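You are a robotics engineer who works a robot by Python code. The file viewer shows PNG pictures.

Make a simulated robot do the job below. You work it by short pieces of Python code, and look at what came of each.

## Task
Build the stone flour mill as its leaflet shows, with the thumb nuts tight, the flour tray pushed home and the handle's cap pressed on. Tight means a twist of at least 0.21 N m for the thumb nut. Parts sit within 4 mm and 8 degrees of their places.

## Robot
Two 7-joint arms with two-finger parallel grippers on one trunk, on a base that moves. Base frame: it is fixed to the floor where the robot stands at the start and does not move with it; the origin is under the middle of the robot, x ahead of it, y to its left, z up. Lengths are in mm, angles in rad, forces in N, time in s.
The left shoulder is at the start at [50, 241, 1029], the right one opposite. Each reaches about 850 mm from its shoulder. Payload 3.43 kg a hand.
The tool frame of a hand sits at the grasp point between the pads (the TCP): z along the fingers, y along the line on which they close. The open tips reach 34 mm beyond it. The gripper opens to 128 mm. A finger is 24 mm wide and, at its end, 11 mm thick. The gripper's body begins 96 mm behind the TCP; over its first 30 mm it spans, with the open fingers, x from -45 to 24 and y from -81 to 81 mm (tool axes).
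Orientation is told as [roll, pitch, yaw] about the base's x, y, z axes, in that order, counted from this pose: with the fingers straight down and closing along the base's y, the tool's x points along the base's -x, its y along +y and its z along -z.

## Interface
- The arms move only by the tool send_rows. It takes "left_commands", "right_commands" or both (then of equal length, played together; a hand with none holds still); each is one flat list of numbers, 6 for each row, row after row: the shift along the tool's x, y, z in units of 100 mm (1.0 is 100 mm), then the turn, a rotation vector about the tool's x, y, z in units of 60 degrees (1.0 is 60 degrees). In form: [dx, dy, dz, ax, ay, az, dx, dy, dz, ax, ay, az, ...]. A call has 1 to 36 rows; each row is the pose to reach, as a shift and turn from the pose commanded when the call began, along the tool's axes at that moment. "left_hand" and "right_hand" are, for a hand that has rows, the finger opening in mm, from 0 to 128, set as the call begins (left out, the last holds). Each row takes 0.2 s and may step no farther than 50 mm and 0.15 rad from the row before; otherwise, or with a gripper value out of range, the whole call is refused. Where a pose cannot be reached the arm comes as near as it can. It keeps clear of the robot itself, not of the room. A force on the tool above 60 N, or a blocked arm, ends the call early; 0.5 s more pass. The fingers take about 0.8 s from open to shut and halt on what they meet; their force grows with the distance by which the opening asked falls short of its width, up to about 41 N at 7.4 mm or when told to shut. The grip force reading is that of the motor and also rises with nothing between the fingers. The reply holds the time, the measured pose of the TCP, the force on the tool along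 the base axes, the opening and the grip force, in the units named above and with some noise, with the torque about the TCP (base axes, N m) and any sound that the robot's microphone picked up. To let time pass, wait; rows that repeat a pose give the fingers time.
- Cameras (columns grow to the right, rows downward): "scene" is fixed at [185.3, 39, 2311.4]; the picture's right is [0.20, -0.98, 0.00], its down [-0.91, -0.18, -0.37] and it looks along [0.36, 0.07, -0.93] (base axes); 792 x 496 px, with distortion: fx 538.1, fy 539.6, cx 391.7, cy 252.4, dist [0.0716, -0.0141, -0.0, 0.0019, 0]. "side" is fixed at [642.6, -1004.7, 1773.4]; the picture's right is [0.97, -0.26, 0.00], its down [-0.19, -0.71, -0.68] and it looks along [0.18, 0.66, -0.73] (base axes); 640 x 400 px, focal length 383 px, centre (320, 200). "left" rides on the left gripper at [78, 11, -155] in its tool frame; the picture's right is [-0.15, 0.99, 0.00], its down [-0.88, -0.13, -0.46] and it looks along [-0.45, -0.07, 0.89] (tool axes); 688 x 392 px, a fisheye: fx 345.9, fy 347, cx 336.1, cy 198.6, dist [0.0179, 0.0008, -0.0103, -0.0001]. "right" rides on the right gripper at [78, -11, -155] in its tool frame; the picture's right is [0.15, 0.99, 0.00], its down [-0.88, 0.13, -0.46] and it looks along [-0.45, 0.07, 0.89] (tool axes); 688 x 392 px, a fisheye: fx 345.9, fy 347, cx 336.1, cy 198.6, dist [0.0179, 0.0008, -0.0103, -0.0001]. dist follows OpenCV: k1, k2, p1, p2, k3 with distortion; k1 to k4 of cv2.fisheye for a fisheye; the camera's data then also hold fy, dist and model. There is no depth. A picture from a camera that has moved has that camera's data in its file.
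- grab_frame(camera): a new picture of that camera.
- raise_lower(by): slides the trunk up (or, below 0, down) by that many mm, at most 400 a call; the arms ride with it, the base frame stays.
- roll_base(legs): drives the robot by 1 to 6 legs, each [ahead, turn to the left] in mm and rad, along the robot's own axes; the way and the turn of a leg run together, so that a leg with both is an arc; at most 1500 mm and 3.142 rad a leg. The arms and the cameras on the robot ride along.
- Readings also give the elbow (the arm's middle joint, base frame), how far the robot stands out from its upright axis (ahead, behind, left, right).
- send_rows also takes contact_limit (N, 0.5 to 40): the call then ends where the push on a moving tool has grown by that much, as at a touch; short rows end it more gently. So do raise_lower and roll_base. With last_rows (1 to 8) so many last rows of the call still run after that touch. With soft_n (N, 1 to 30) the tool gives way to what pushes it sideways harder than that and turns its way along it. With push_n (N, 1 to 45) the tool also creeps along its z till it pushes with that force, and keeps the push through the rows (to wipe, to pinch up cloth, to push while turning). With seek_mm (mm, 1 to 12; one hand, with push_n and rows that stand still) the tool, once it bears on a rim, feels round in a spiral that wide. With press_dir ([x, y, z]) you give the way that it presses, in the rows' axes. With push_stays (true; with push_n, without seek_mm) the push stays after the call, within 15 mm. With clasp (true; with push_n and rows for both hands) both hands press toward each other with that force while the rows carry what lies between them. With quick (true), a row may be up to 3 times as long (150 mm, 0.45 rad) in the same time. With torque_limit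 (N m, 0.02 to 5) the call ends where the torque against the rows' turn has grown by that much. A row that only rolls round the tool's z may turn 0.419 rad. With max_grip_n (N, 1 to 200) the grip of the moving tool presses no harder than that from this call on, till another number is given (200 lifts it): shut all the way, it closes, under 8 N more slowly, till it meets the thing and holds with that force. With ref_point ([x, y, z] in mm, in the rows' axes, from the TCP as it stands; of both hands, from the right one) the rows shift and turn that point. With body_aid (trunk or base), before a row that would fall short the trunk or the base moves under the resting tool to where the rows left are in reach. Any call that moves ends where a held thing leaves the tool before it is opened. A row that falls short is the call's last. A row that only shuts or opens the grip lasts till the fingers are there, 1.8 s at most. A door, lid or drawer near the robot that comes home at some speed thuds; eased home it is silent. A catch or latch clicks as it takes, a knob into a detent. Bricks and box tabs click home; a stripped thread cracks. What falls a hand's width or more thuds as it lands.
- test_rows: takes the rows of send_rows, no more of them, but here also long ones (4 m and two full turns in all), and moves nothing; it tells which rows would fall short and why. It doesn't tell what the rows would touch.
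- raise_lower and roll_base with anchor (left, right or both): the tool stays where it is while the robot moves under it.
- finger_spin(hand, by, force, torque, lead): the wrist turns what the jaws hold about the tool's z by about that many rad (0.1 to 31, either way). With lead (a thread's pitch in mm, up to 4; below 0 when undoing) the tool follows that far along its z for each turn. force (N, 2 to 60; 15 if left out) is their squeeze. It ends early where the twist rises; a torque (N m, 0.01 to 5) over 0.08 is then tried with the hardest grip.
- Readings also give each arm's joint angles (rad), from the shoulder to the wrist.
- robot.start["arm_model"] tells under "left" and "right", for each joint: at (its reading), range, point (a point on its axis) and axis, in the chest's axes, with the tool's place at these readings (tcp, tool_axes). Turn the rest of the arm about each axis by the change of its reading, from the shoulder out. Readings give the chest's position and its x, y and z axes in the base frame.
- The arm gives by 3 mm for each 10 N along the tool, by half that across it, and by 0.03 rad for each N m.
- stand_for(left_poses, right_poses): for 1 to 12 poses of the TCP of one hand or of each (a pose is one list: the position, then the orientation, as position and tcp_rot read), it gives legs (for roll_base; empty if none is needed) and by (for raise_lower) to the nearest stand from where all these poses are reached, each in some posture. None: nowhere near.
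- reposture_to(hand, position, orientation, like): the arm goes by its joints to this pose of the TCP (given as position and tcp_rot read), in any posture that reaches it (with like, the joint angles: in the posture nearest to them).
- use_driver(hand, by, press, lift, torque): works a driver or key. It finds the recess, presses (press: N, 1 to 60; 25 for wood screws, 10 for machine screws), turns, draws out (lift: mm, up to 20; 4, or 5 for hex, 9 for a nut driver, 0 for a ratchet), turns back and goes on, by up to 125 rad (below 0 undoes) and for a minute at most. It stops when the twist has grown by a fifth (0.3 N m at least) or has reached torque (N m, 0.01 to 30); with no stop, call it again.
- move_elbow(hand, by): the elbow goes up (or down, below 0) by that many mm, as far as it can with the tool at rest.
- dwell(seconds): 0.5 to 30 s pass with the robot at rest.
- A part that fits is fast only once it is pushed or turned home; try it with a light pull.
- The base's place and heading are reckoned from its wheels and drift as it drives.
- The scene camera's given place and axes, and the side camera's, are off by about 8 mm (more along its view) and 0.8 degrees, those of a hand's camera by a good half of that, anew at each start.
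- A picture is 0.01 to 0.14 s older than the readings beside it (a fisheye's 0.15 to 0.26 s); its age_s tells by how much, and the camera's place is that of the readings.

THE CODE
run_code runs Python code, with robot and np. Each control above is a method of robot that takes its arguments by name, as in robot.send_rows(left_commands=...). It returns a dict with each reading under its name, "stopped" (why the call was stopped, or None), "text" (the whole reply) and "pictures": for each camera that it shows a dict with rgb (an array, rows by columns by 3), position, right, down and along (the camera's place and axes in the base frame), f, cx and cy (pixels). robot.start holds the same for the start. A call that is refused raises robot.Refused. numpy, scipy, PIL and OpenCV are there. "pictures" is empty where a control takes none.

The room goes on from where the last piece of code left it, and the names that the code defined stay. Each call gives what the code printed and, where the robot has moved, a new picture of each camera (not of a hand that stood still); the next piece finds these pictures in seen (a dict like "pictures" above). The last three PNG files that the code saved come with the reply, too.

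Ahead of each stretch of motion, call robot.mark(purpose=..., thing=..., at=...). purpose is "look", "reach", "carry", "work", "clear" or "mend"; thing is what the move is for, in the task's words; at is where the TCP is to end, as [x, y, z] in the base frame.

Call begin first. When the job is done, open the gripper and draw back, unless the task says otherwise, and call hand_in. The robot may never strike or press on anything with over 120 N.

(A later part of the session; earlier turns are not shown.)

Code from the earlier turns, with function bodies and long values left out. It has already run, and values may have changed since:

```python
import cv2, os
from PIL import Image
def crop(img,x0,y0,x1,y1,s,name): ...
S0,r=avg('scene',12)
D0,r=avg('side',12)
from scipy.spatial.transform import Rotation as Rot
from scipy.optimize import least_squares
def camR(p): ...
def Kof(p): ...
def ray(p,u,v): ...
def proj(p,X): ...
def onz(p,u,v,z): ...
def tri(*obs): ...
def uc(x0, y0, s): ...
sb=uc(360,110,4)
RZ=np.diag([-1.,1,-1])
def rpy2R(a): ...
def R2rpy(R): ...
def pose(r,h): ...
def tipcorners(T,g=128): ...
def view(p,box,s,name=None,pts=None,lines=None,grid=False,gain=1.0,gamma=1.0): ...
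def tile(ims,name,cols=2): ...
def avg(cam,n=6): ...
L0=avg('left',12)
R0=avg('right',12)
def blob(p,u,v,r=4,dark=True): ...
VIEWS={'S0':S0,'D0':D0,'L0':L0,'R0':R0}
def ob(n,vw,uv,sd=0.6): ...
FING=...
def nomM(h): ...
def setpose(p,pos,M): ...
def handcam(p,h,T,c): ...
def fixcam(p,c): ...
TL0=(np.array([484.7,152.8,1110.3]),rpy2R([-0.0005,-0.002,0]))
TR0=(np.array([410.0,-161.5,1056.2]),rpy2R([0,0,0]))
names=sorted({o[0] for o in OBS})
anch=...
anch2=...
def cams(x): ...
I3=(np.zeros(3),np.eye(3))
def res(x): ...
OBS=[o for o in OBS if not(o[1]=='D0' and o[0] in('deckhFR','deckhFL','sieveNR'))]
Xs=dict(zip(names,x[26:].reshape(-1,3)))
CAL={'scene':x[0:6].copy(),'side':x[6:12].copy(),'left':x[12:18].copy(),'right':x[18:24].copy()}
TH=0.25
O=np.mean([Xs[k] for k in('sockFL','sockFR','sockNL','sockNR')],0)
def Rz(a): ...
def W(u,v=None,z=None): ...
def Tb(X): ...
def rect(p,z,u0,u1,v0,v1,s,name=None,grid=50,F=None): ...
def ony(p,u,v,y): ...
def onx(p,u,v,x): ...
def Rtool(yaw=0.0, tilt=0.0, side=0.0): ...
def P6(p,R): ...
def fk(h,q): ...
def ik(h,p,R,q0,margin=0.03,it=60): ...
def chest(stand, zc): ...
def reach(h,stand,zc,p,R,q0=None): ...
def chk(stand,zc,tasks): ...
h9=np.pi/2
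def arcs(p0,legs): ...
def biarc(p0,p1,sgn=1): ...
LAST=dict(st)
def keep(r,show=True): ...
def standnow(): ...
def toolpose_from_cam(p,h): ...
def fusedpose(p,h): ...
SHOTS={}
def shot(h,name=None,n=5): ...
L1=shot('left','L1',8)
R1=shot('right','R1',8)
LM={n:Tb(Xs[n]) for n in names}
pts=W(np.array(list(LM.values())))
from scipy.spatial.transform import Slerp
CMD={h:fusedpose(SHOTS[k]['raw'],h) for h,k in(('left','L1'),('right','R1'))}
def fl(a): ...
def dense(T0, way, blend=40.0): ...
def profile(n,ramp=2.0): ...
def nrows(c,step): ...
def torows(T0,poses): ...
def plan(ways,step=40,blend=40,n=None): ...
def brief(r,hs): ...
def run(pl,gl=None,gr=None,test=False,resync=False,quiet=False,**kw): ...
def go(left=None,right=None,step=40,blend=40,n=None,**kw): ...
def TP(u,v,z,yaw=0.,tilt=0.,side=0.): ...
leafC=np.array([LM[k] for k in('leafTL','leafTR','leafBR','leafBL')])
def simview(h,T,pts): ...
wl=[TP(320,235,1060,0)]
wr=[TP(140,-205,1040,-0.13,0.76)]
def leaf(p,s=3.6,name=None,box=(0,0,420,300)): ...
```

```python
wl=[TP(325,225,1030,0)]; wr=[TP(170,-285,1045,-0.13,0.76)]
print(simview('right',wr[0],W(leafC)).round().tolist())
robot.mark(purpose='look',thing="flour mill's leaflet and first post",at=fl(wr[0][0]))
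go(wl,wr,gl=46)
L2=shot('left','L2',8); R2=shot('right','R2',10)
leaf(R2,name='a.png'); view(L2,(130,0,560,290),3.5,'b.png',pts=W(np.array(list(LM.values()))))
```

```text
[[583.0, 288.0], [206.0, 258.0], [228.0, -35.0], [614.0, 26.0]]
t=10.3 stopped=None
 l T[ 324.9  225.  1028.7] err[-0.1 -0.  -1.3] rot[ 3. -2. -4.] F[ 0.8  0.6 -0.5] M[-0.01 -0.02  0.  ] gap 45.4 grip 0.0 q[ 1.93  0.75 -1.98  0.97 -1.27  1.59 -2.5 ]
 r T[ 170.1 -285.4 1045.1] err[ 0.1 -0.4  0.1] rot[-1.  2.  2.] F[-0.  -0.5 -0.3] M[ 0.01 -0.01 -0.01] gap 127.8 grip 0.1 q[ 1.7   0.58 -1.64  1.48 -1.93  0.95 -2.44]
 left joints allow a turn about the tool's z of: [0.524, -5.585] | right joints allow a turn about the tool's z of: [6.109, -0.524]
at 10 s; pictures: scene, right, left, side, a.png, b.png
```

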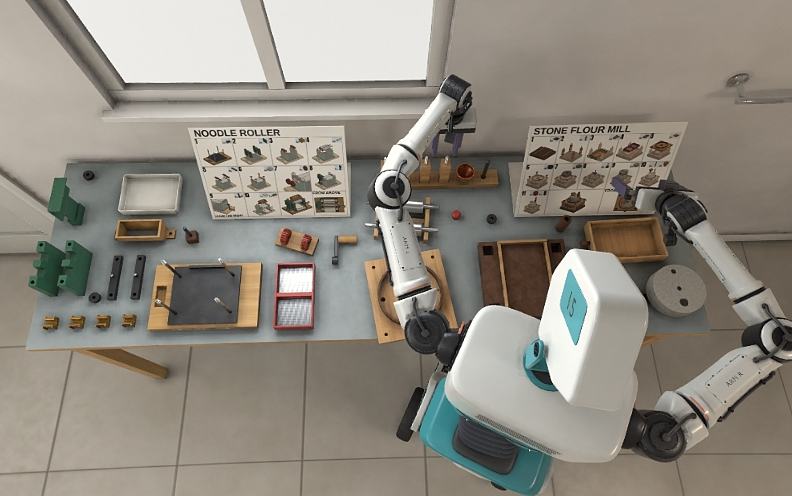

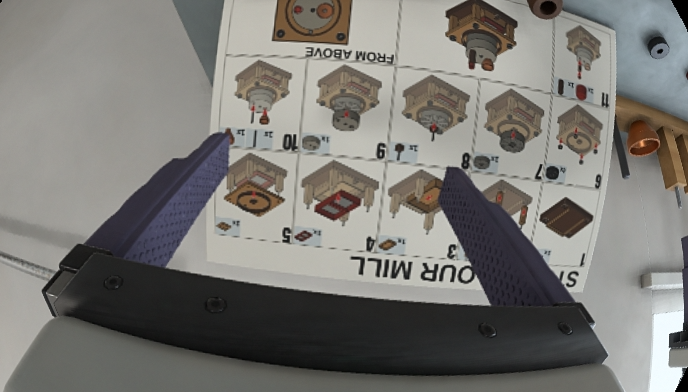

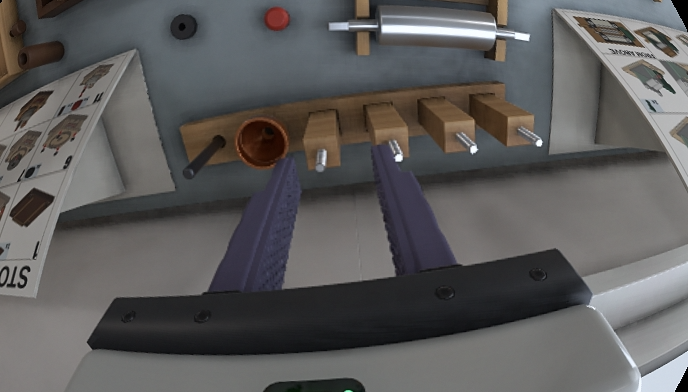

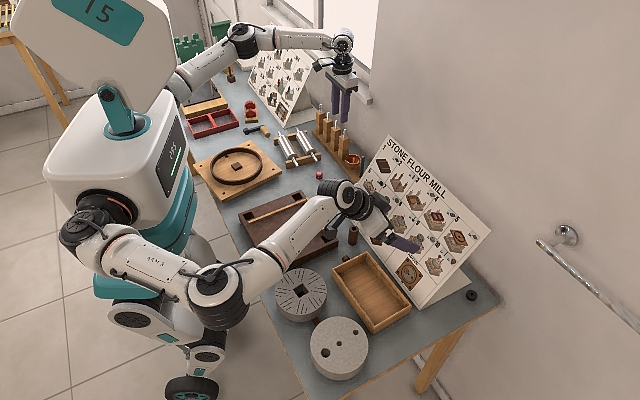

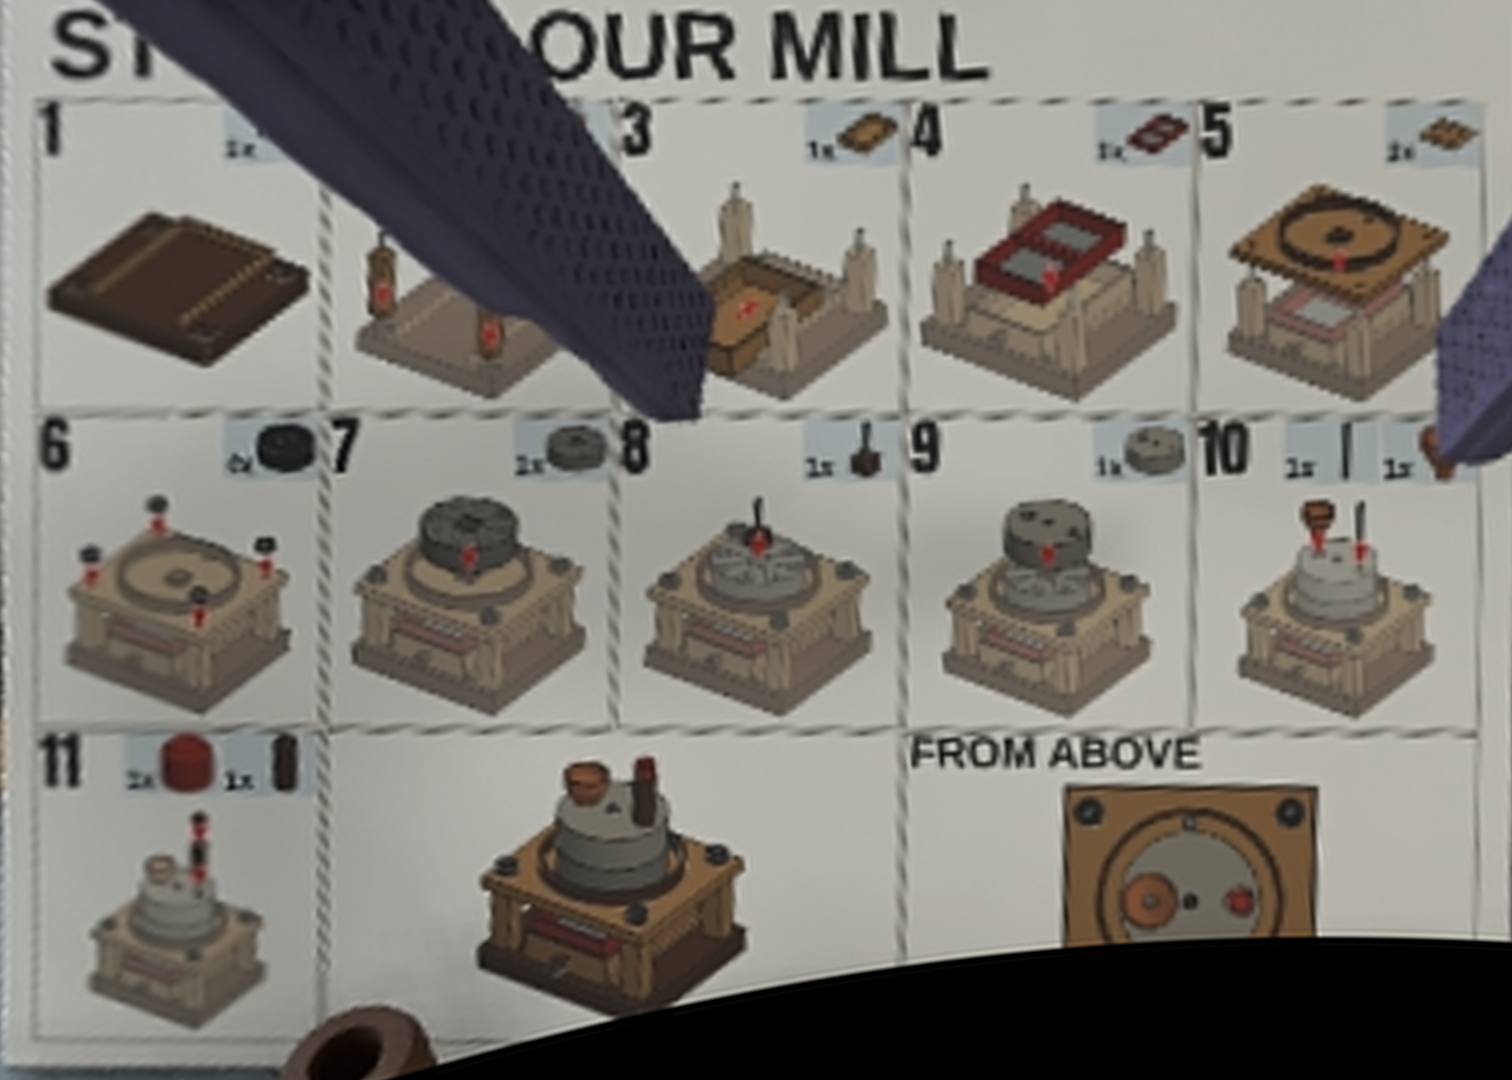

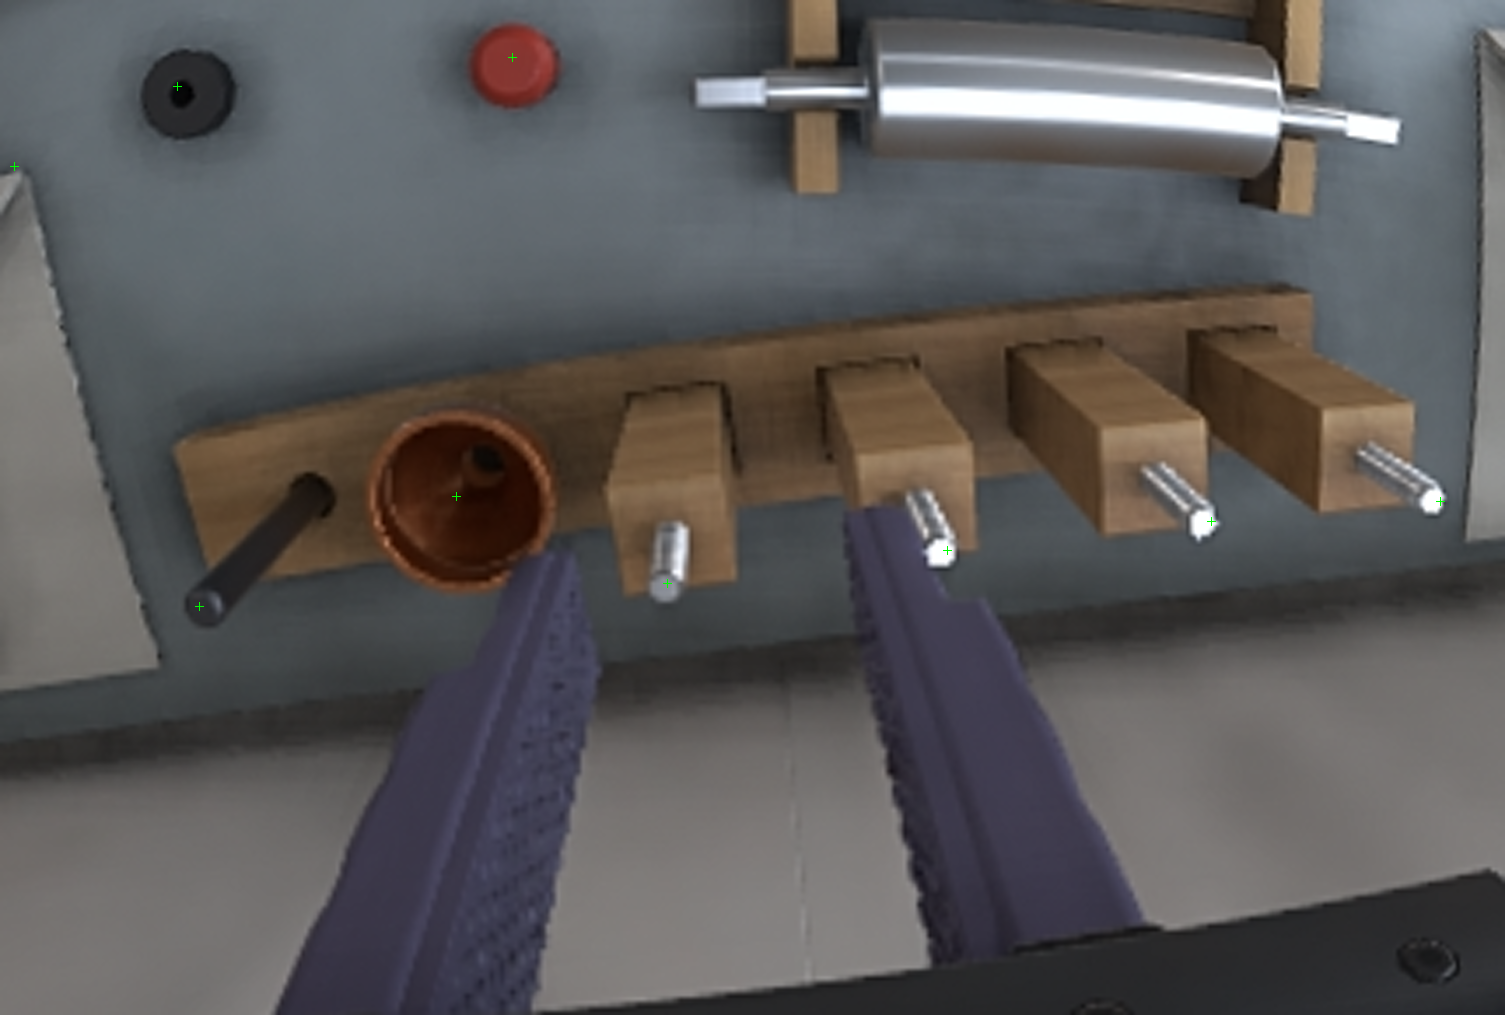

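```python
from scipy.ndimage import map_coordinates, gaussian_filter
def sq(u,v,z,a,b=None,yaw=0.,sides='FLNR',n=12,trim=0.12):
    b=a if b is None else b; c={'F':((1,-1),(1,1)),'L':((1,1),(-1,1)),'N':((-1,1),(-1,-1)),'R':((-1,-1),(1,-1))}; out=[]
    for s in sides:
        p,q=[np.array([k[0]*a/2,k[1]*b/2,0]) for k in c[s]]; t=np.linspace(trim,1-trim,n)[:,None]
        out.append((p+(q-p)*t)@Rz(yaw).T+[u,v,z])
    return out
def circ(u,v,z,r,a0=0,a1=360,n=40):
    t=np.radians(np.linspace(a0,a1,n)); return [np.stack([u+r*np.cos(t),v+r*np.sin(t),np.full(n,z)],1)]
def edges(p,Ls,rad,mask=None,pol=None):
    if '_g' not in p: p['_g']=gaussian_filter(np.sqrt(p['rgb'].astype(float)/255)*255,(0.6,0.6,0))
    g=p['_g']; Q=[];N=[]
    for Ln in Ls:
        q=proj(p,Ln); t=np.gradient(q,axis=0); t/=np.linalg.norm(t,axis=1)[:,None]+1e-9; Q.append(q); N.append(np.stack([-t[:,1],t[:,0]],1))
    Q=np.vstack(Q);N=np.vstack(N); s=np.arange(-rad-0.5,rad+0.51,0.25); Tn=np.stack([N[:,1],-N[:,0]],1); V=0
    for o in(-0.8,0,0.8):
        XY=Q[:,None]+N[:,None]*s[None,:,None]+Tn[:,None]*o
        V=V+np.stack([map_coordinates(g[...,c],[XY[...,1],XY[...,0]],order=1,mode='nearest') for c in range(3)],-1)/3
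    dV=V[:,4:]-V[:,:-4]; G=np.linalg.norm(dV,axis=2); s=s[2:-2]
    if pol: G=G*(np.sign(dV.sum(2))==pol)
    k=G.argmax(1); ok=(k>0)&(k<len(s)-1); i=np.arange(len(k)); k=np.clip(k,1,len(s)-2)
    a,b,c=G[i,k-1],G[i,k],G[i,k+1]; off=s[k]+0.25*np.clip(0.5*(a-c)/(a-2*b+c-1e-9),-1,1)
    H,Wd=g.shape[:2]; ok&=(Q[:,0]>3)&(Q[:,0]<Wd-4)&(Q[:,1]>3)&(Q[:,1]<H-4)&(b>3)
    if mask is not None: ok&=mask(Q)
    return Q+N*off[:,None],N,ok*np.minimum(1,b/10)
def fit(views,fn,p0,rads=(4,2.5,1.5),F=None,prior=None,mask=None,pol=None,verbose=True):
    views=views if isinstance(views,list) else [views]; x=np.array(p0,float); F=F or W
    get=lambda x,i:[F(l) for l in (fn(x) if len(views)==1 or fn.__code__.co_argcount==1 else fn(x,i))]
    for rad in rads:
        E=[edges(p,get(x,i),rad,mask,pol) for i,p in enumerate(views)]
        def f(x):
            r=[((proj(p,np.vstack(get(x,i)))-E[i][0])*E[i][1]).sum(1)*E[i][2] for i,p in enumerate(views)]
            r.append((x-p0)/(np.array(prior,float) if prior is not None else 1e3)*0.3); return np.concatenate(r)
        s=least_squares(f,x,loss='cauchy',f_scale=0.4,x_scale='jac'); x=s.x
    w=np.concatenate([e[2] for e in E]); rr=s.fun[:len(w)][w>0]
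    if verbose: print('fit',np.round(x,3).tolist(),'med %.2f px, used %d/%d'%(np.median(np.abs(rr)) if len(rr) else -1,(np.abs(rr)<0.7).sum(),len(w)))
    return x
VIEWS.update({'L1':L1,'R1':R1,'L2':L2,'R2':R2})
SOCK={'sockFL':(88,100),'sockFR':(88,-100),'sockNL':(-88,100),'sockNR':(-88,-100)}
for vw,ks in(('L1',['sockFL','sockFR','sockNR']),('R1',list(SOCK))):
    for k in ks:
        x=fit(VIEWS[vw],lambda x:sq(x[0],x[1],833.4,x[2],x[3],0),[*SOCK[k],29,29]); ob(k,vw,proj(VIEWS[vw],W(x[0],x[1],833.4))[0],0.25)
a1=uc(60,0,4.5); b1=uc(340,0,5); c1=uc(160,0,3); b2=uc(130,0,3.5)
for k,uv in {'baseNR':(522,163),'baseFR':(883,600),'baseFL':(1406,215),'bed':(396,430),'run b':(133,657),'run c':(191,716),'run s':(264,791),'nut1':(1413,464),'grip':(931,732),'leafBL':(1272,571)}.items(): ob(k,'L1',a1(*uv),0.5)
for k,uv in {'cap':(445,394),'post4':(828,741),'post3':(981,645),'post2':(1121,553),'post1':(1247,465),'pin':(472,905),'p4NR':(733,690),'p4NL':(802,648),'p4FR':(764,763),'p3NR':(880,598),'p3NL':(947,558),'p3FR':(911,668),'p2NR':(1020,508),'p2NL':(1080,470),'p2FR':(1044,579),'p1NR':(1152,427),'p1NL':(1203,390),'p1FR':(1172,496),'rackNR':(272,803),'rackFR':(343,915)}.items(): ob(k,'L1',b1(*uv),0.5)
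for k,uv in {'nut1':(182,93),'cap':(512,66),'pin':(204,608),'post4':(665,586),'post3':(940,551),'post2':(1202,523),'post1':(1431,499),'p4NR':(607,486),'p4NL':(731,476),'p4FR':(623,595),'p3NR':(857,453),'p3NL':(973,443),'p2NR':(1100,428),'p2NL':(1205,417),'p2FR':(1105,535),'p1NR':(1322,407),'p1NL':(1413,401),'p1FR':(1320,512),'hopper':(462,500),'leafBL':(22,171),'rackNR':(174,450)}.items(): ob(k,'L2',b2(*uv),0.5)
for k,uv in {'baseNR':(654,152),'baseNL':(1097,44),'baseFR':(770,552),'baseFL':(1156,432),'bed':(480,306),'run b':(139,383),'run s':(220,529),'nut1':(1080,564),'cap':(1215,543),'grip':(792,657),'hopper':(1204,739),'post4':(1348,785),'post3':(1413,754),'post2':(1471,725),'post1':(1522,700),'deckhFR':(1323,320),'deckhFL':(1488,238),'deckhNR':(1250,5),'flourL':(1457,101),'boss':(1397,129),'tabNR':(6,288)}.items(): ob(k,'R1',c1(*uv),0.5)
ob('rackNR','S0',sb(553,296),1); ob('rackFR','S0',sb(551,237),1)
# general adjustment in the table's frame, with a drift for each stand
STANDOF={'S0':0,'D0':0,'L0':0,'R0':0,'L1':1,'R1':1,'L2':1,'R2':1}
STANDS={0:np.array([O[0],O[1],TH]),1:np.array([O[0],O[1],TH])}
L0['T']=TL0; R0['T']=TR0
for p in(L0,R0,S0,D0): p['raw']=p
DV={}
def Wk(s,X): return np.array([s[0],s[1],0])+np.array(X,float)@Rz(s[2]).T
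def adjust(show=True):
    global O,TH
    cnt={}
    for o in OBS: cnt.setdefault(o[0],set()).add(o[1])
    nm=sorted(n for n in cnt if len(cnt[n])>1); ob_=[o for o in OBS if o[0] in nm]; idx={n:i for i,n in enumerate(nm)}
    for n in nm:
        if n not in LM: LM[n]=Tb(tri(*[(VIEWS[o[1]],o[2],o[3]) for o in ob_ if o[0]==n])[0])
    hv=[v for v in VIEWS if VIEWS[v]['cam'] in('left','right')]; sk=sorted(STANDS); cn=['scene','side','left','right']
    x0=np.concatenate([np.concatenate([CAL[c] for c in cn]),[11.6,33.6]]+[STANDS[k] for k in sk]+[DV.get(v,np.zeros(6)) for v in hv]+[LM[n] for n in nm])
    i1=26+3*len(sk); i2=i1+6*len(hv)
    by={v:(np.array([idx[o[0]] for o in ob_ if o[1]==v],int),np.array([o[2:4] for o in ob_ if o[1]==v]).reshape(-1,2),np.array([o[4] for o in ob_ if o[1]==v])) for v in VIEWS}
    def cam(x,v):
        p=VIEWS[v]; c=x[6*cn.index(p['cam']):][:6]
        if v in hv:
            d=x[i1+6*hv.index(v):][:6]; return handcam(p['raw'],p['cam'],(p['T'][0]+d[:3],Rot.from_rotvec(d[3:]).as_matrix()@p['T'][1]),c)
        return fixcam(p['raw'],c)
    def f(x):
        X=x[i2:].reshape(-1,3); w,zt=x[24:26]; r=[]; Cc={}
        for v,(ii,uv,sd) in by.items():
            Cc[v]=cam(x,v)
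            if len(ii): r.append(((proj(Cc[v],Wk(x[26+3*sk.index(STANDOF[v]):][:3],X[ii]))-uv)/sd[:,None]).ravel())
        for h,c,p in(('left',x[12:18],L0),('right',x[18:24],R0)):
            q=handcam(p,h,I3,c); r.append(((proj(q,[[sx*w,sy*64,zt] for (sx,sy),uv in FING[h]])-[uv for _,uv in FING[h]])/0.5).ravel())
        for A,yy in((anch,73),(anch2,65)):
            for vw,T,(sx,sy),uv in A: r.append((proj(Cc[vw],T[0]+T[1]@[sx*12,sy*yy,34])[0]-uv)/0.8)
        r+=[x[:24]/np.repeat([8,.012,8,.012,3.5,.007,3.5,.007],3),[(w-11.5)/1,(zt-34)/0.7],x[i1:i2]/np.tile([.5,.5,.5,.0012,.0012,.0012],len(hv))]
        for k,(a,b) in SOCK.items(): r.append((X[idx[k]][:2]-(a,b))/0.3)
        for grp in GRP:
            z=np.array([X[idx[n]][2] for n in grp if n in idx]); r.append((z-z.mean())/0.5)
        return np.concatenate(r)
    s=least_squares(f,x0,loss='soft_l1',x_scale='jac',max_nfev=30); x=s.x
    for i,c in enumerate(cn): CAL[c]=x[6*i:6*i+6].copy()
    for i,k in enumerate(sk): STANDS[k]=x[26+3*i:29+3*i].copy()
    for i,v in enumerate(hv): DV[v]=x[i1+6*i:i1+6*i+6].copy()
    for n in nm: LM[n]=x[i2:].reshape(-1,3)[idx[n]].copy()
    for v in VIEWS:
        if v in('S0','D0','L0','R0'): continue
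        q=cam(x,v)
        for k in('position','right','down','along'): VIEWS[v][k]=q[k]
    s_=STANDS[sk[-1]]; O=np.array([s_[0],s_[1],0]); TH=s_[2]
    print('rms',np.sqrt(np.mean(s.fun**2)).round(2),'fing',x[24:26])
    for c in cn: print(c,CAL[c][:3],np.degrees(CAL[c][3:]))
    print({k:np.round(v,4).tolist() for k,v in STANDS.items()}); print({v:(d*[1,1,1,1e3,1e3,1e3]).round(1).tolist() for v,d in DV.items()})
    j=0
    for v,(ii,uv,sd) in by.items():
        for a in ii:
            if np.abs(s.fun[j:j+2]).max()>3: print(' outlier',v,nm[a],s.fun[j:j+2])
            j+=2
GRP=[['deckhFR','deckhNR','deckhNL','deckhFL','flourR','deckNL','deckNR','deckFR','deckFL'],['baseFL','baseFR','baseNL','baseNR','sockFL','sockFR','sockNL','sockNR'],['post1','post2','post3','post4'],['p%d%s'%(i,s) for i in(1,2,3,4) for s in('NR','NL','FR')]]
adjust()
for n in sorted(LM):
    if n[0] in 'psrbcgnh': print(n,LM[n].round(1),end='; ')
```

```text
fit [89.356, 96.901, 28.756, 28.335] med 0.10 px, used 48/48
fit [88.969, -103.019, 28.35, 28.14] med 0.10 px, used 43/48
fit [-86.096, -102.942, 29.44, 28.356] med 0.12 px, used 48/48
fit [89.663, 98.361, 29.238, 29.351] med 0.13 px, used 48/48
fit [89.726, -101.651, 28.774, 28.589] med 0.23 px, used 47/48
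fit [-85.793, 98.429, 28.967, 29.508] med 0.14 px, used 48/48
fit [-85.567, -101.564, 28.974, 29.182] med 0.18 px, used 47/48
rms 0.47 fing [11.58 33.54]
scene [1.32 0.54 4.27] [-0.37  0.63  0.51]
side [ 4.42 -4.13  0.15] [ 0.12 -0.12 -0.05]
left [-0.41  1.4  -5.18] [-0.03  0.14  0.12]
right [-4.67 -1.27  3.64] [-0.11  0.09 -0.23]
{0: [743.6662, -245.1666, 0.2519], 1: [744.9111, -246.9004, 0.2513]}
{'L0': [0.1, -0.1, -0.1, -0.4, -0.1, 0.1], 'R0': [-0.2, 0.3, 0.2, 0.6, 0.1, 0.0], 'L1': [0.0, 0.4, -0.2, 0.4, -0.3, 0.7], 'R1': [-0.1, -0.1, -0.1, -0.5, 0.1, 0.5], 'L2': [0.0, -0.2, 0.6, -0.3, 0.4, -0.9], 'R2': [0.0, -0.0, 0.0, -0.0, 0.0, 0.0]}
 outlier L1 rackNR [0.04 3.76]
baseFL [114.3 125.7 832. ]; baseFR [ 114.5 -125.1  832.1]; baseNL [-114.5  125.6  832. ]; baseNR [-114.7 -125.9  832. ]; bed [ -70.6 -231.8  852. ]; boss [-37.9 338.5 841.9]; cap [218.3 180.3 809.9]; grip [ 162.7 -131.2  868.8]; hopper [340.5 147.7 854.6]; nbFR [ 80.4 765.1 826.6]; nbNL [ -99.9 1071.   822.7]; nbNR [-107.4  769.3  826.2]; nleafBL [235.7 924.1 805.5]; nut1 [199.8  73.8 810.2]; nutL [ 399.3 1310.5  810. ]; p1FR [359.  380.5 909.6]; p1NL [331.1 408.2 909.6]; p1NR [330.7 380.6 909.6]; p2FR [357.9 319.8 909.5]; p2NL [330.2 347.6 909.6]; p2NR [330.  319.9 909.6]; p3NL [330.  287.7 909.6]; p3NR [328.7 259.4 909.6]; p4FR [356.2 197.4 909.6]; p4NL [329.7 228.6 909.5]; p4NR [327.5 198.9 909.6]; pin [339.7  87.4 912.8]; post1 [344.1 392.2 946.6]; post2 [343.4 332.3 946.5]; post3 [342.1 272.2 946.6]; post4 [341.1 212.1 946.4]; rackFR [352.8  44.3 842.5]; rackNR [314.1  42.  815.6]; run b [ -96.9 -411.7  856.1]; run c [ -56.5 -408.3  856.3]; run s [  -6.9 -404.3  856.4]; sieveFL [ 75.1 719.9 830.3]; sieveFR [ 71.2 611.1 829.7]; sieveNL [-113.5  723.7  829.5]; sieveNR [-114.4  617.2  823.3]; sockFL [ 87.9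 100.1 832. ]; sockFR [  87.9 -100.1  832.1]; sockNL [-88.  100.1 832.2]; sockNR [ -87.9 -100.1  832.1]; spindle [176.2 978.6 877.1];
at 10 s; pictures: none, as the robot has not moved
```

```python
POST={}
for k,sd in(('post4','FLNR'),('post3','NL'),('post2','FLNR'),('post1','FLNR')):
    x=fit(L2,lambda x:sq(x[0],x[1],909.6,x[2],x[2],x[3],sd),[*LM[k][:2],27.8,-0.017],rads=(2,1.5),prior=[5,5,0.3 if k=='post3' else 5,0.1]); POST[k]=x
view(L2,(280,70,560,190),5.5,'a.png',lines=[W(l) for x in POST.values() for l in sq(x[0],x[1],909.6,x[2],x[2],x[3])])
```

```text
fit [342.325, 212.382, 28.092, -0.01] med 0.24 px, used 37/48
fit [343.289, 272.93, 27.799, -0.019] med 0.16 px, used 24/24
fit [344.243, 333.618, 28.034, -0.021] med 0.13 px, used 44/48
fit [345.049, 394.243, 28.028, -0.015] med 0.21 px, used 44/48
at 10 s; pictures: a.png
```

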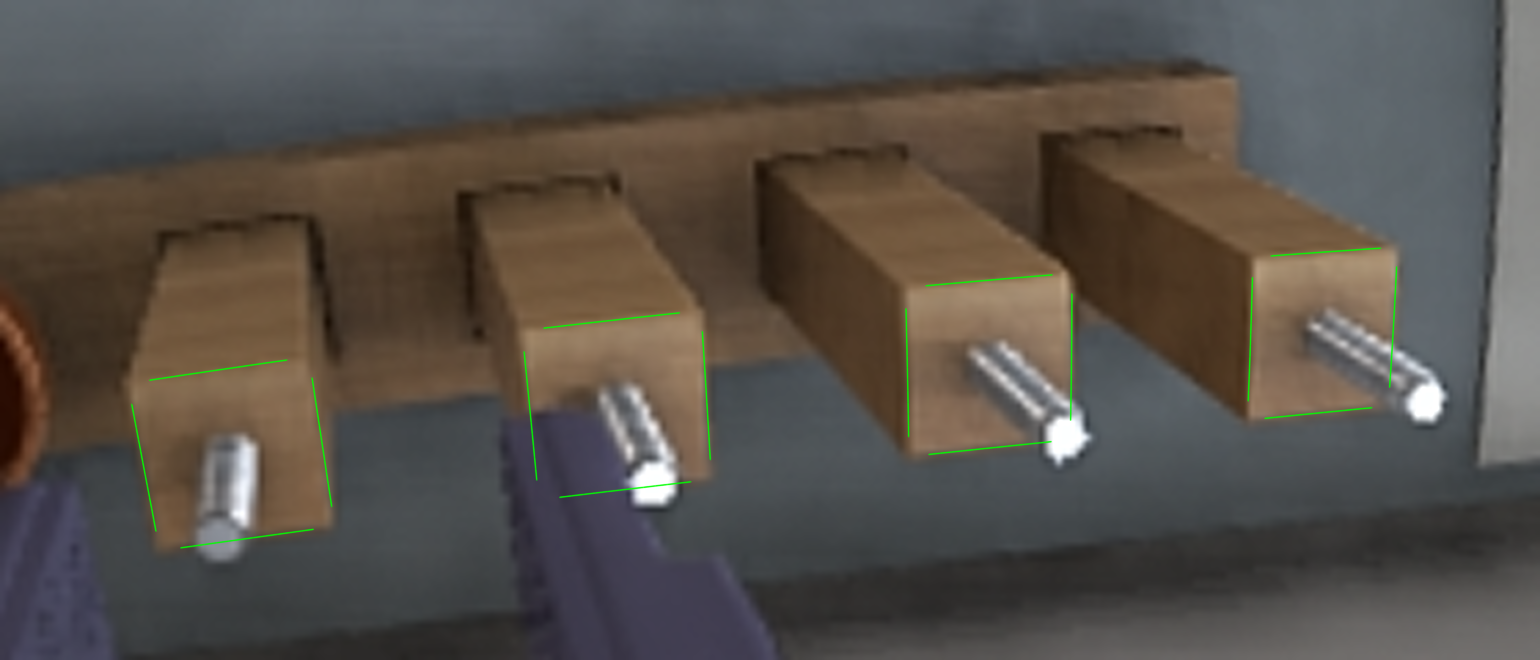

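```python
def mark(purpose,thing,T): robot.mark(purpose=purpose,thing=thing,at=fl(np.round(T[0] if isinstance(T,tuple) else T,1)))
def tpose(T): return np.concatenate([Tb(T[0]),Rot.from_matrix(Rz(-TH)@T[1]@RZ).as_euler('xyz')])
g=TP(341.4,212.4,903,-0.017)
mark('reach','first post',g)
go([TP(341.4,212.4,985,-0.017),g],step=30)
L3=shot('left','L3')
print(tpose(L3['T']),tpose(L3['Tc']))
def postlines(x,zt=912): return sq(x[0],x[1],zt,28,28,x[2],'N')+[np.array([[ -14,s*14,z] for z in np.linspace(-70,-4,14)])@Rz(x[2]).T+[x[0],x[1],zt] for s in(-1,1)]+sq(x[0],x[1],zt,28,28,x[2],'FLR')
view(L3,(200,40,480,300),4,'a.png',lines=[W(l) for l in postlines([341.3,212.4,-0.017])])
```

```text
t=12.1 stopped=None
 l T[341.8 214.1 903.7] err[0.4 1.7 0.7] rot[0. 1. 3.] F[0.1 0.6 0.2] M[-0.03 -0.04 -0.02] gap 45.4 grip 0.0 q[ 1.66  0.67 -1.97  0.83 -1.29  1.37 -2.56]
 left joints allow a turn about the tool's z of: [0.349, -5.585]
[342.46 213.6  903.56   0.     0.    -0.01] [343.15 213.06 903.41   0.    -0.    -0.01]
at 12 s; pictures: scene, left, side, a.png
```

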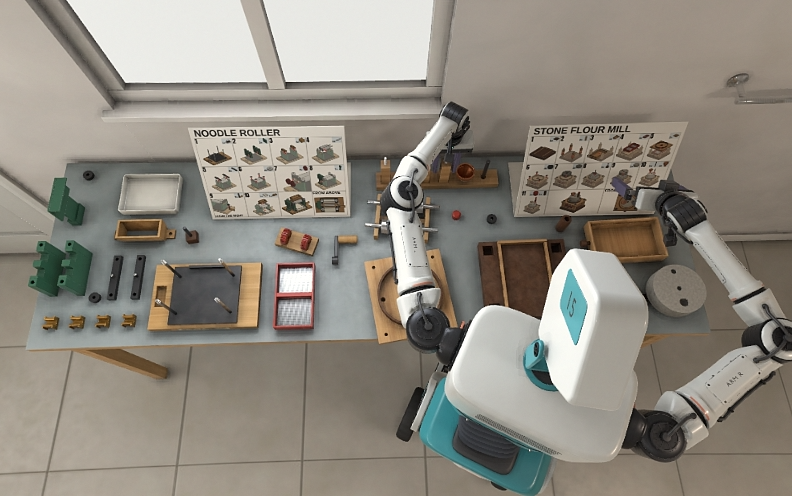

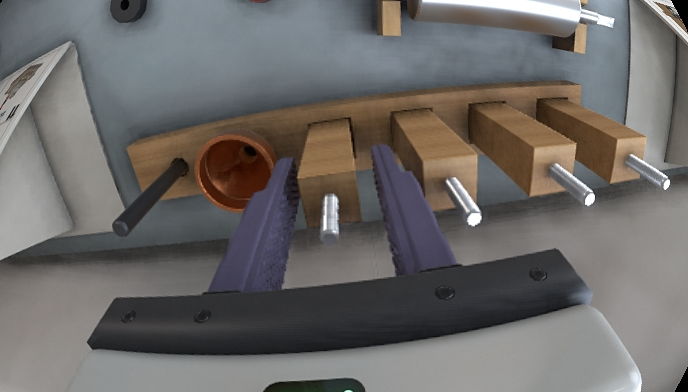

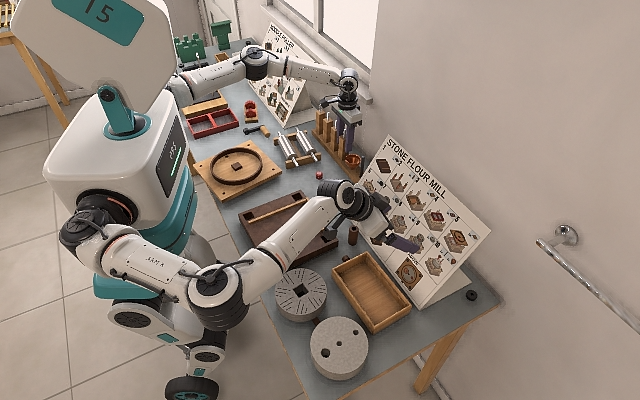

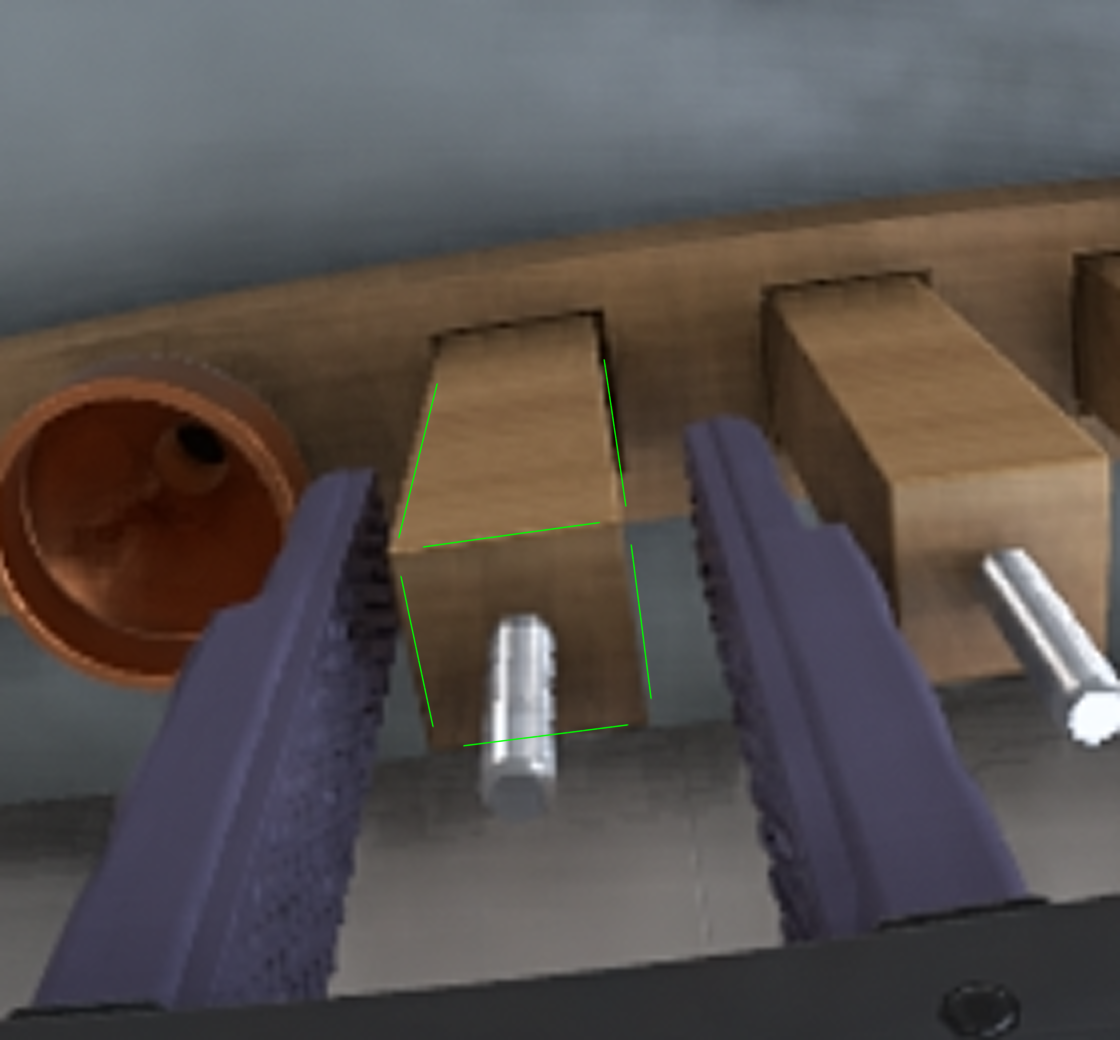

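```python
VIEWS['L3']=L3; STANDOF['L3']=1
for vw in('L2','L3'):
    for i,(k,sd) in enumerate((('post1','FLNR'),('post2','FLNR'),('post3','FLNR' if vw=='L3' else 'NL'),('post4','FLNR'))):
        x=fit(VIEWS[vw],lambda x:sq(x[0],x[1],912,x[2],x[2],x[3],sd),[*LM[k][:2],28,-0.017],rads=(2.5,1.5),prior=[5,5,0.3 if len(sd)<4 else 5,0.1])
        ob('pt%d'%(i+1),vw,proj(VIEWS[vw],W(x[0],x[1],912))[0],0.3); LM['pt%d'%(i+1)]=np.array([x[0],x[1],912])
for k,uv in {'pin':(120,228),'post3':(474,219.5),'post2':(590,199.5),'post4':(329.3,238.3),'rackNR':(127,147)}.items(): ob(k,'L3',uv,0.8)
OBS=[o for o in OBS if not(o[0][0]=='p' and o[0][1].isdigit()) and not o[0].startswith('rack')]
GRP[3]=['pt1','pt2','pt3','pt4']
adjust()
for n in('pt1','pt2','pt3','pt4','post4','pin','sockFR','nut1'): print(n,LM[n])
def tcam(p): return handcam(p['raw'],p['cam'],I3,CAL[p['cam']]) | {'rgb':p['rgb']}
Fid=lambda X:np.array(X,float)@RZ   # "upright" tool coordinates: ahead, left, up from the TCP
x=fit(tcam(L3),lambda x:sq(x[0],x[1],x[2],28,28,x[3]),[-1,-1.8,8.5,0],F=Fid,rads=(2.5,1.5))
```

```text
fit [344.244, 392.945, 27.822, -0.016] med 0.21 px, used 46/48
fit [343.407, 332.809, 27.797, -0.022] med 0.14 px, used 44/48
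fit [342.714, 272.401, 27.999, -0.019] med 0.15 px, used 24/24
fit [341.513, 212.632, 27.846, -0.01] med 0.25 px, used 37/48
fit [344.119, 393.808, 28.206, -0.01] med 0.16 px, used 43/48
fit [343.23, 333.126, 28.228, -0.019] med 0.17 px, used 45/48
fit [342.344, 272.388, 28.403, -0.024] med 0.27 px, used 37/48
fit [341.693, 211.42, 28.191, -0.015] med 0.25 px, used 38/48
rms 0.46 fing [11.59 33.56]
scene [1.27 0.73 3.01] [-0.39  0.62  0.52]
side [ 3.88 -3.69 -0.78] [ 0.15 -0.17 -0.02]
left [-0.44  1.42 -5.06] [-0.02  0.14  0.11]
right [-4.54 -1.41  3.7 ] [-0.14  0.06 -0.24]
{0: [743.4959, -244.8214, 0.2524], 1: [745.0137, -246.8135, 0.2514]}
{'L0': [0.1, -0.1, -0.0, -0.3, -0.2, 0.1], 'R0': [-0.2, 0.3, 0.2, 0.5, 0.1, 0.1], 'L1': [0.1, 0.4, -0.1, 0.6, -0.3, 0.4], 'R1': [-0.1, -0.1, -0.1, -0.4, 0.1, 0.4], 'L2': [-0.2, -0.7, 1.2, -0.6, 0.5, -0.4], 'R2': [0.0, 0.0, 0.0, -0.0, 0.0, 0.0], 'L3': [0.2, 0.2, -0.3, 0.0, -0.1, -0.1]}
pt1 [343.4  391.99 913.24]
pt2 [342.58 332.04 913.21]
pt3 [341.75 271.92 913.22]
pt4 [340.95 211.76 913.32]
post4 [340.42 211.89 947.76]
pin [338.9   87.24 914.03]
sockFR [  87.86 -100.06  832.5 ]
nut1 [199.45  73.48 811.47]
fit [-1.234, -2.08, 9.366, -0.001] med 0.25 px, used 39/48
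at 12 s; pictures: none, as the robot has not moved
```

```python
def rel(h,a=0,l=0,up=0,yaw=0,T=None):
    p,R=T or CMD[h]; return (p+R@RZ@np.array([a,l,up],float),Rz(yaw)@R)
def relT(h,du=0,dv=0,dz=0,yaw=0,T=None):
    p,R=T or CMD[h]; return (p+Rz(TH)@np.array([du,dv,dz],float),Rz(yaw)@R)
def grip(h,T=None,gap=0,n=3,**kw):
    T=T or CMD[h]; return run({h:[T]*n},**{'gl' if h=='left' else 'gr':gap},**kw)
mark('reach','first post',rel('left',-1.2,-2.0))
grip('left',rel('left',-1.2,-2.0))
pre=TP(88,-100,950,0)
mark('carry','first post',pre)
wl=[relT('left',dz=72),TP(190,130,985,-0.01),TP(88,-100,985,0),pre]; wr=[TP(110,-350,1045,-0.6,0.35),TP(50,-385,1010,-h9)]
go(wl,wr,test=True)
```

```text
t=13.0 stopped=None
 l T[341.7 211.  903.8] err[1.7 0.7 0.8] rot[-0. -1.  3.] F[-0.5  0.2  0. ] M[ 0.01 -0.   -0.02] gap 27.2 grip 41.0 q[ 1.66  0.68 -1.97  0.85 -1.29  1.37 -2.54]
 left joints allow a turn about the tool's z of: [0.349, -5.585]
15 rows: every row is in reach
at 13 s; pictures: scene, left, side
```

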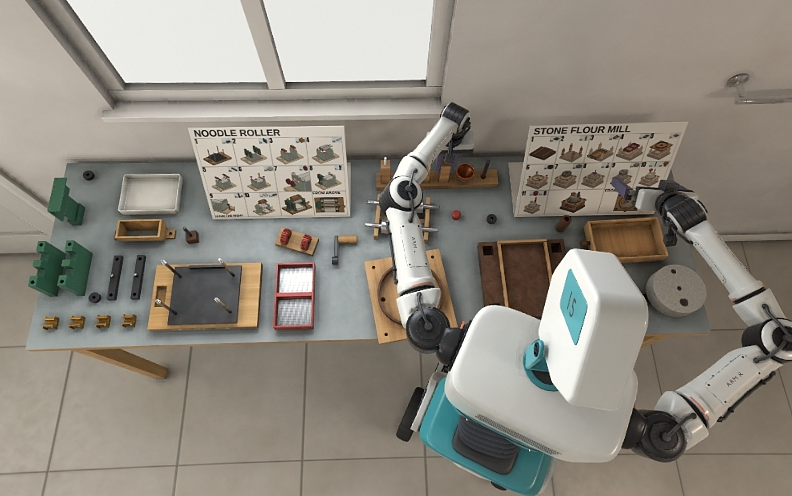

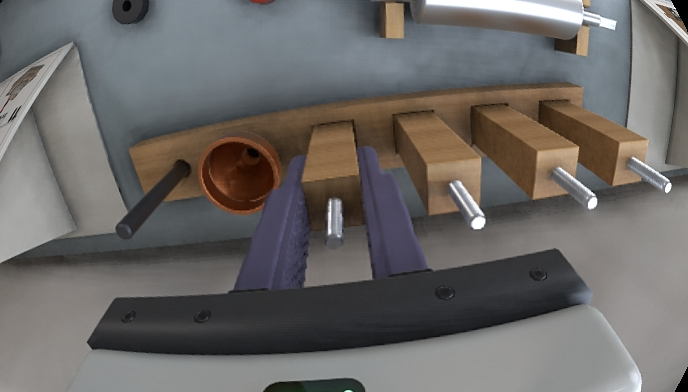

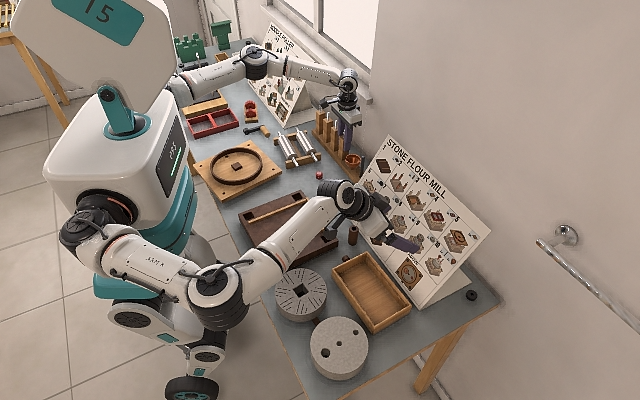

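```python
go(wl,wr,step=36,gr=40)
L4=shot('left','L4'); R4=shot('right','R4')
print(tpose(L4['T']),tpose(L4['Tc']))
view(L4,(220,20,460,260),5,'a.png',lines=[W(l) for l in sq(88,-100,832.5,29)])
view(R4,(60,0,620,290),2.8,'b.png')
```

```text
t=16.8 stopped=None
 l T[  89.3 -101.5  950.2] err[ 1.3 -1.5  0.2] rot[ 3. -1. -3.] F[ 0.3 -0.3 -1.1] M[-0.01 -0.01  0.  ] gap 27.2 grip 40.9 q[ 1.79  0.1  -1.9   1.21 -1.25  1.37 -1.62]
 r T[  50.2 -385.6 1010. ] err[ 0.2 -0.6  0. ] rot[-3. -1.  1.] F[-0.1  0.1  1.4] M[-0.04 -0.02  0.  ] gap 40.0 grip 0.1 q[ 1.71  0.46 -1.63  0.87 -1.48  1.66 -1.64]
 left joints allow a turn about the tool's z of: [1.396, -4.887] | right joints allow a turn about the tool's z of: [4.712, -1.222]
[  89.54 -100.97  950.33    0.     -0.     -0.  ] [  89.73 -100.45  950.47    0.     -0.     -0.  ]
at 17 s; pictures: scene, right, left, side, a.png, b.png
```

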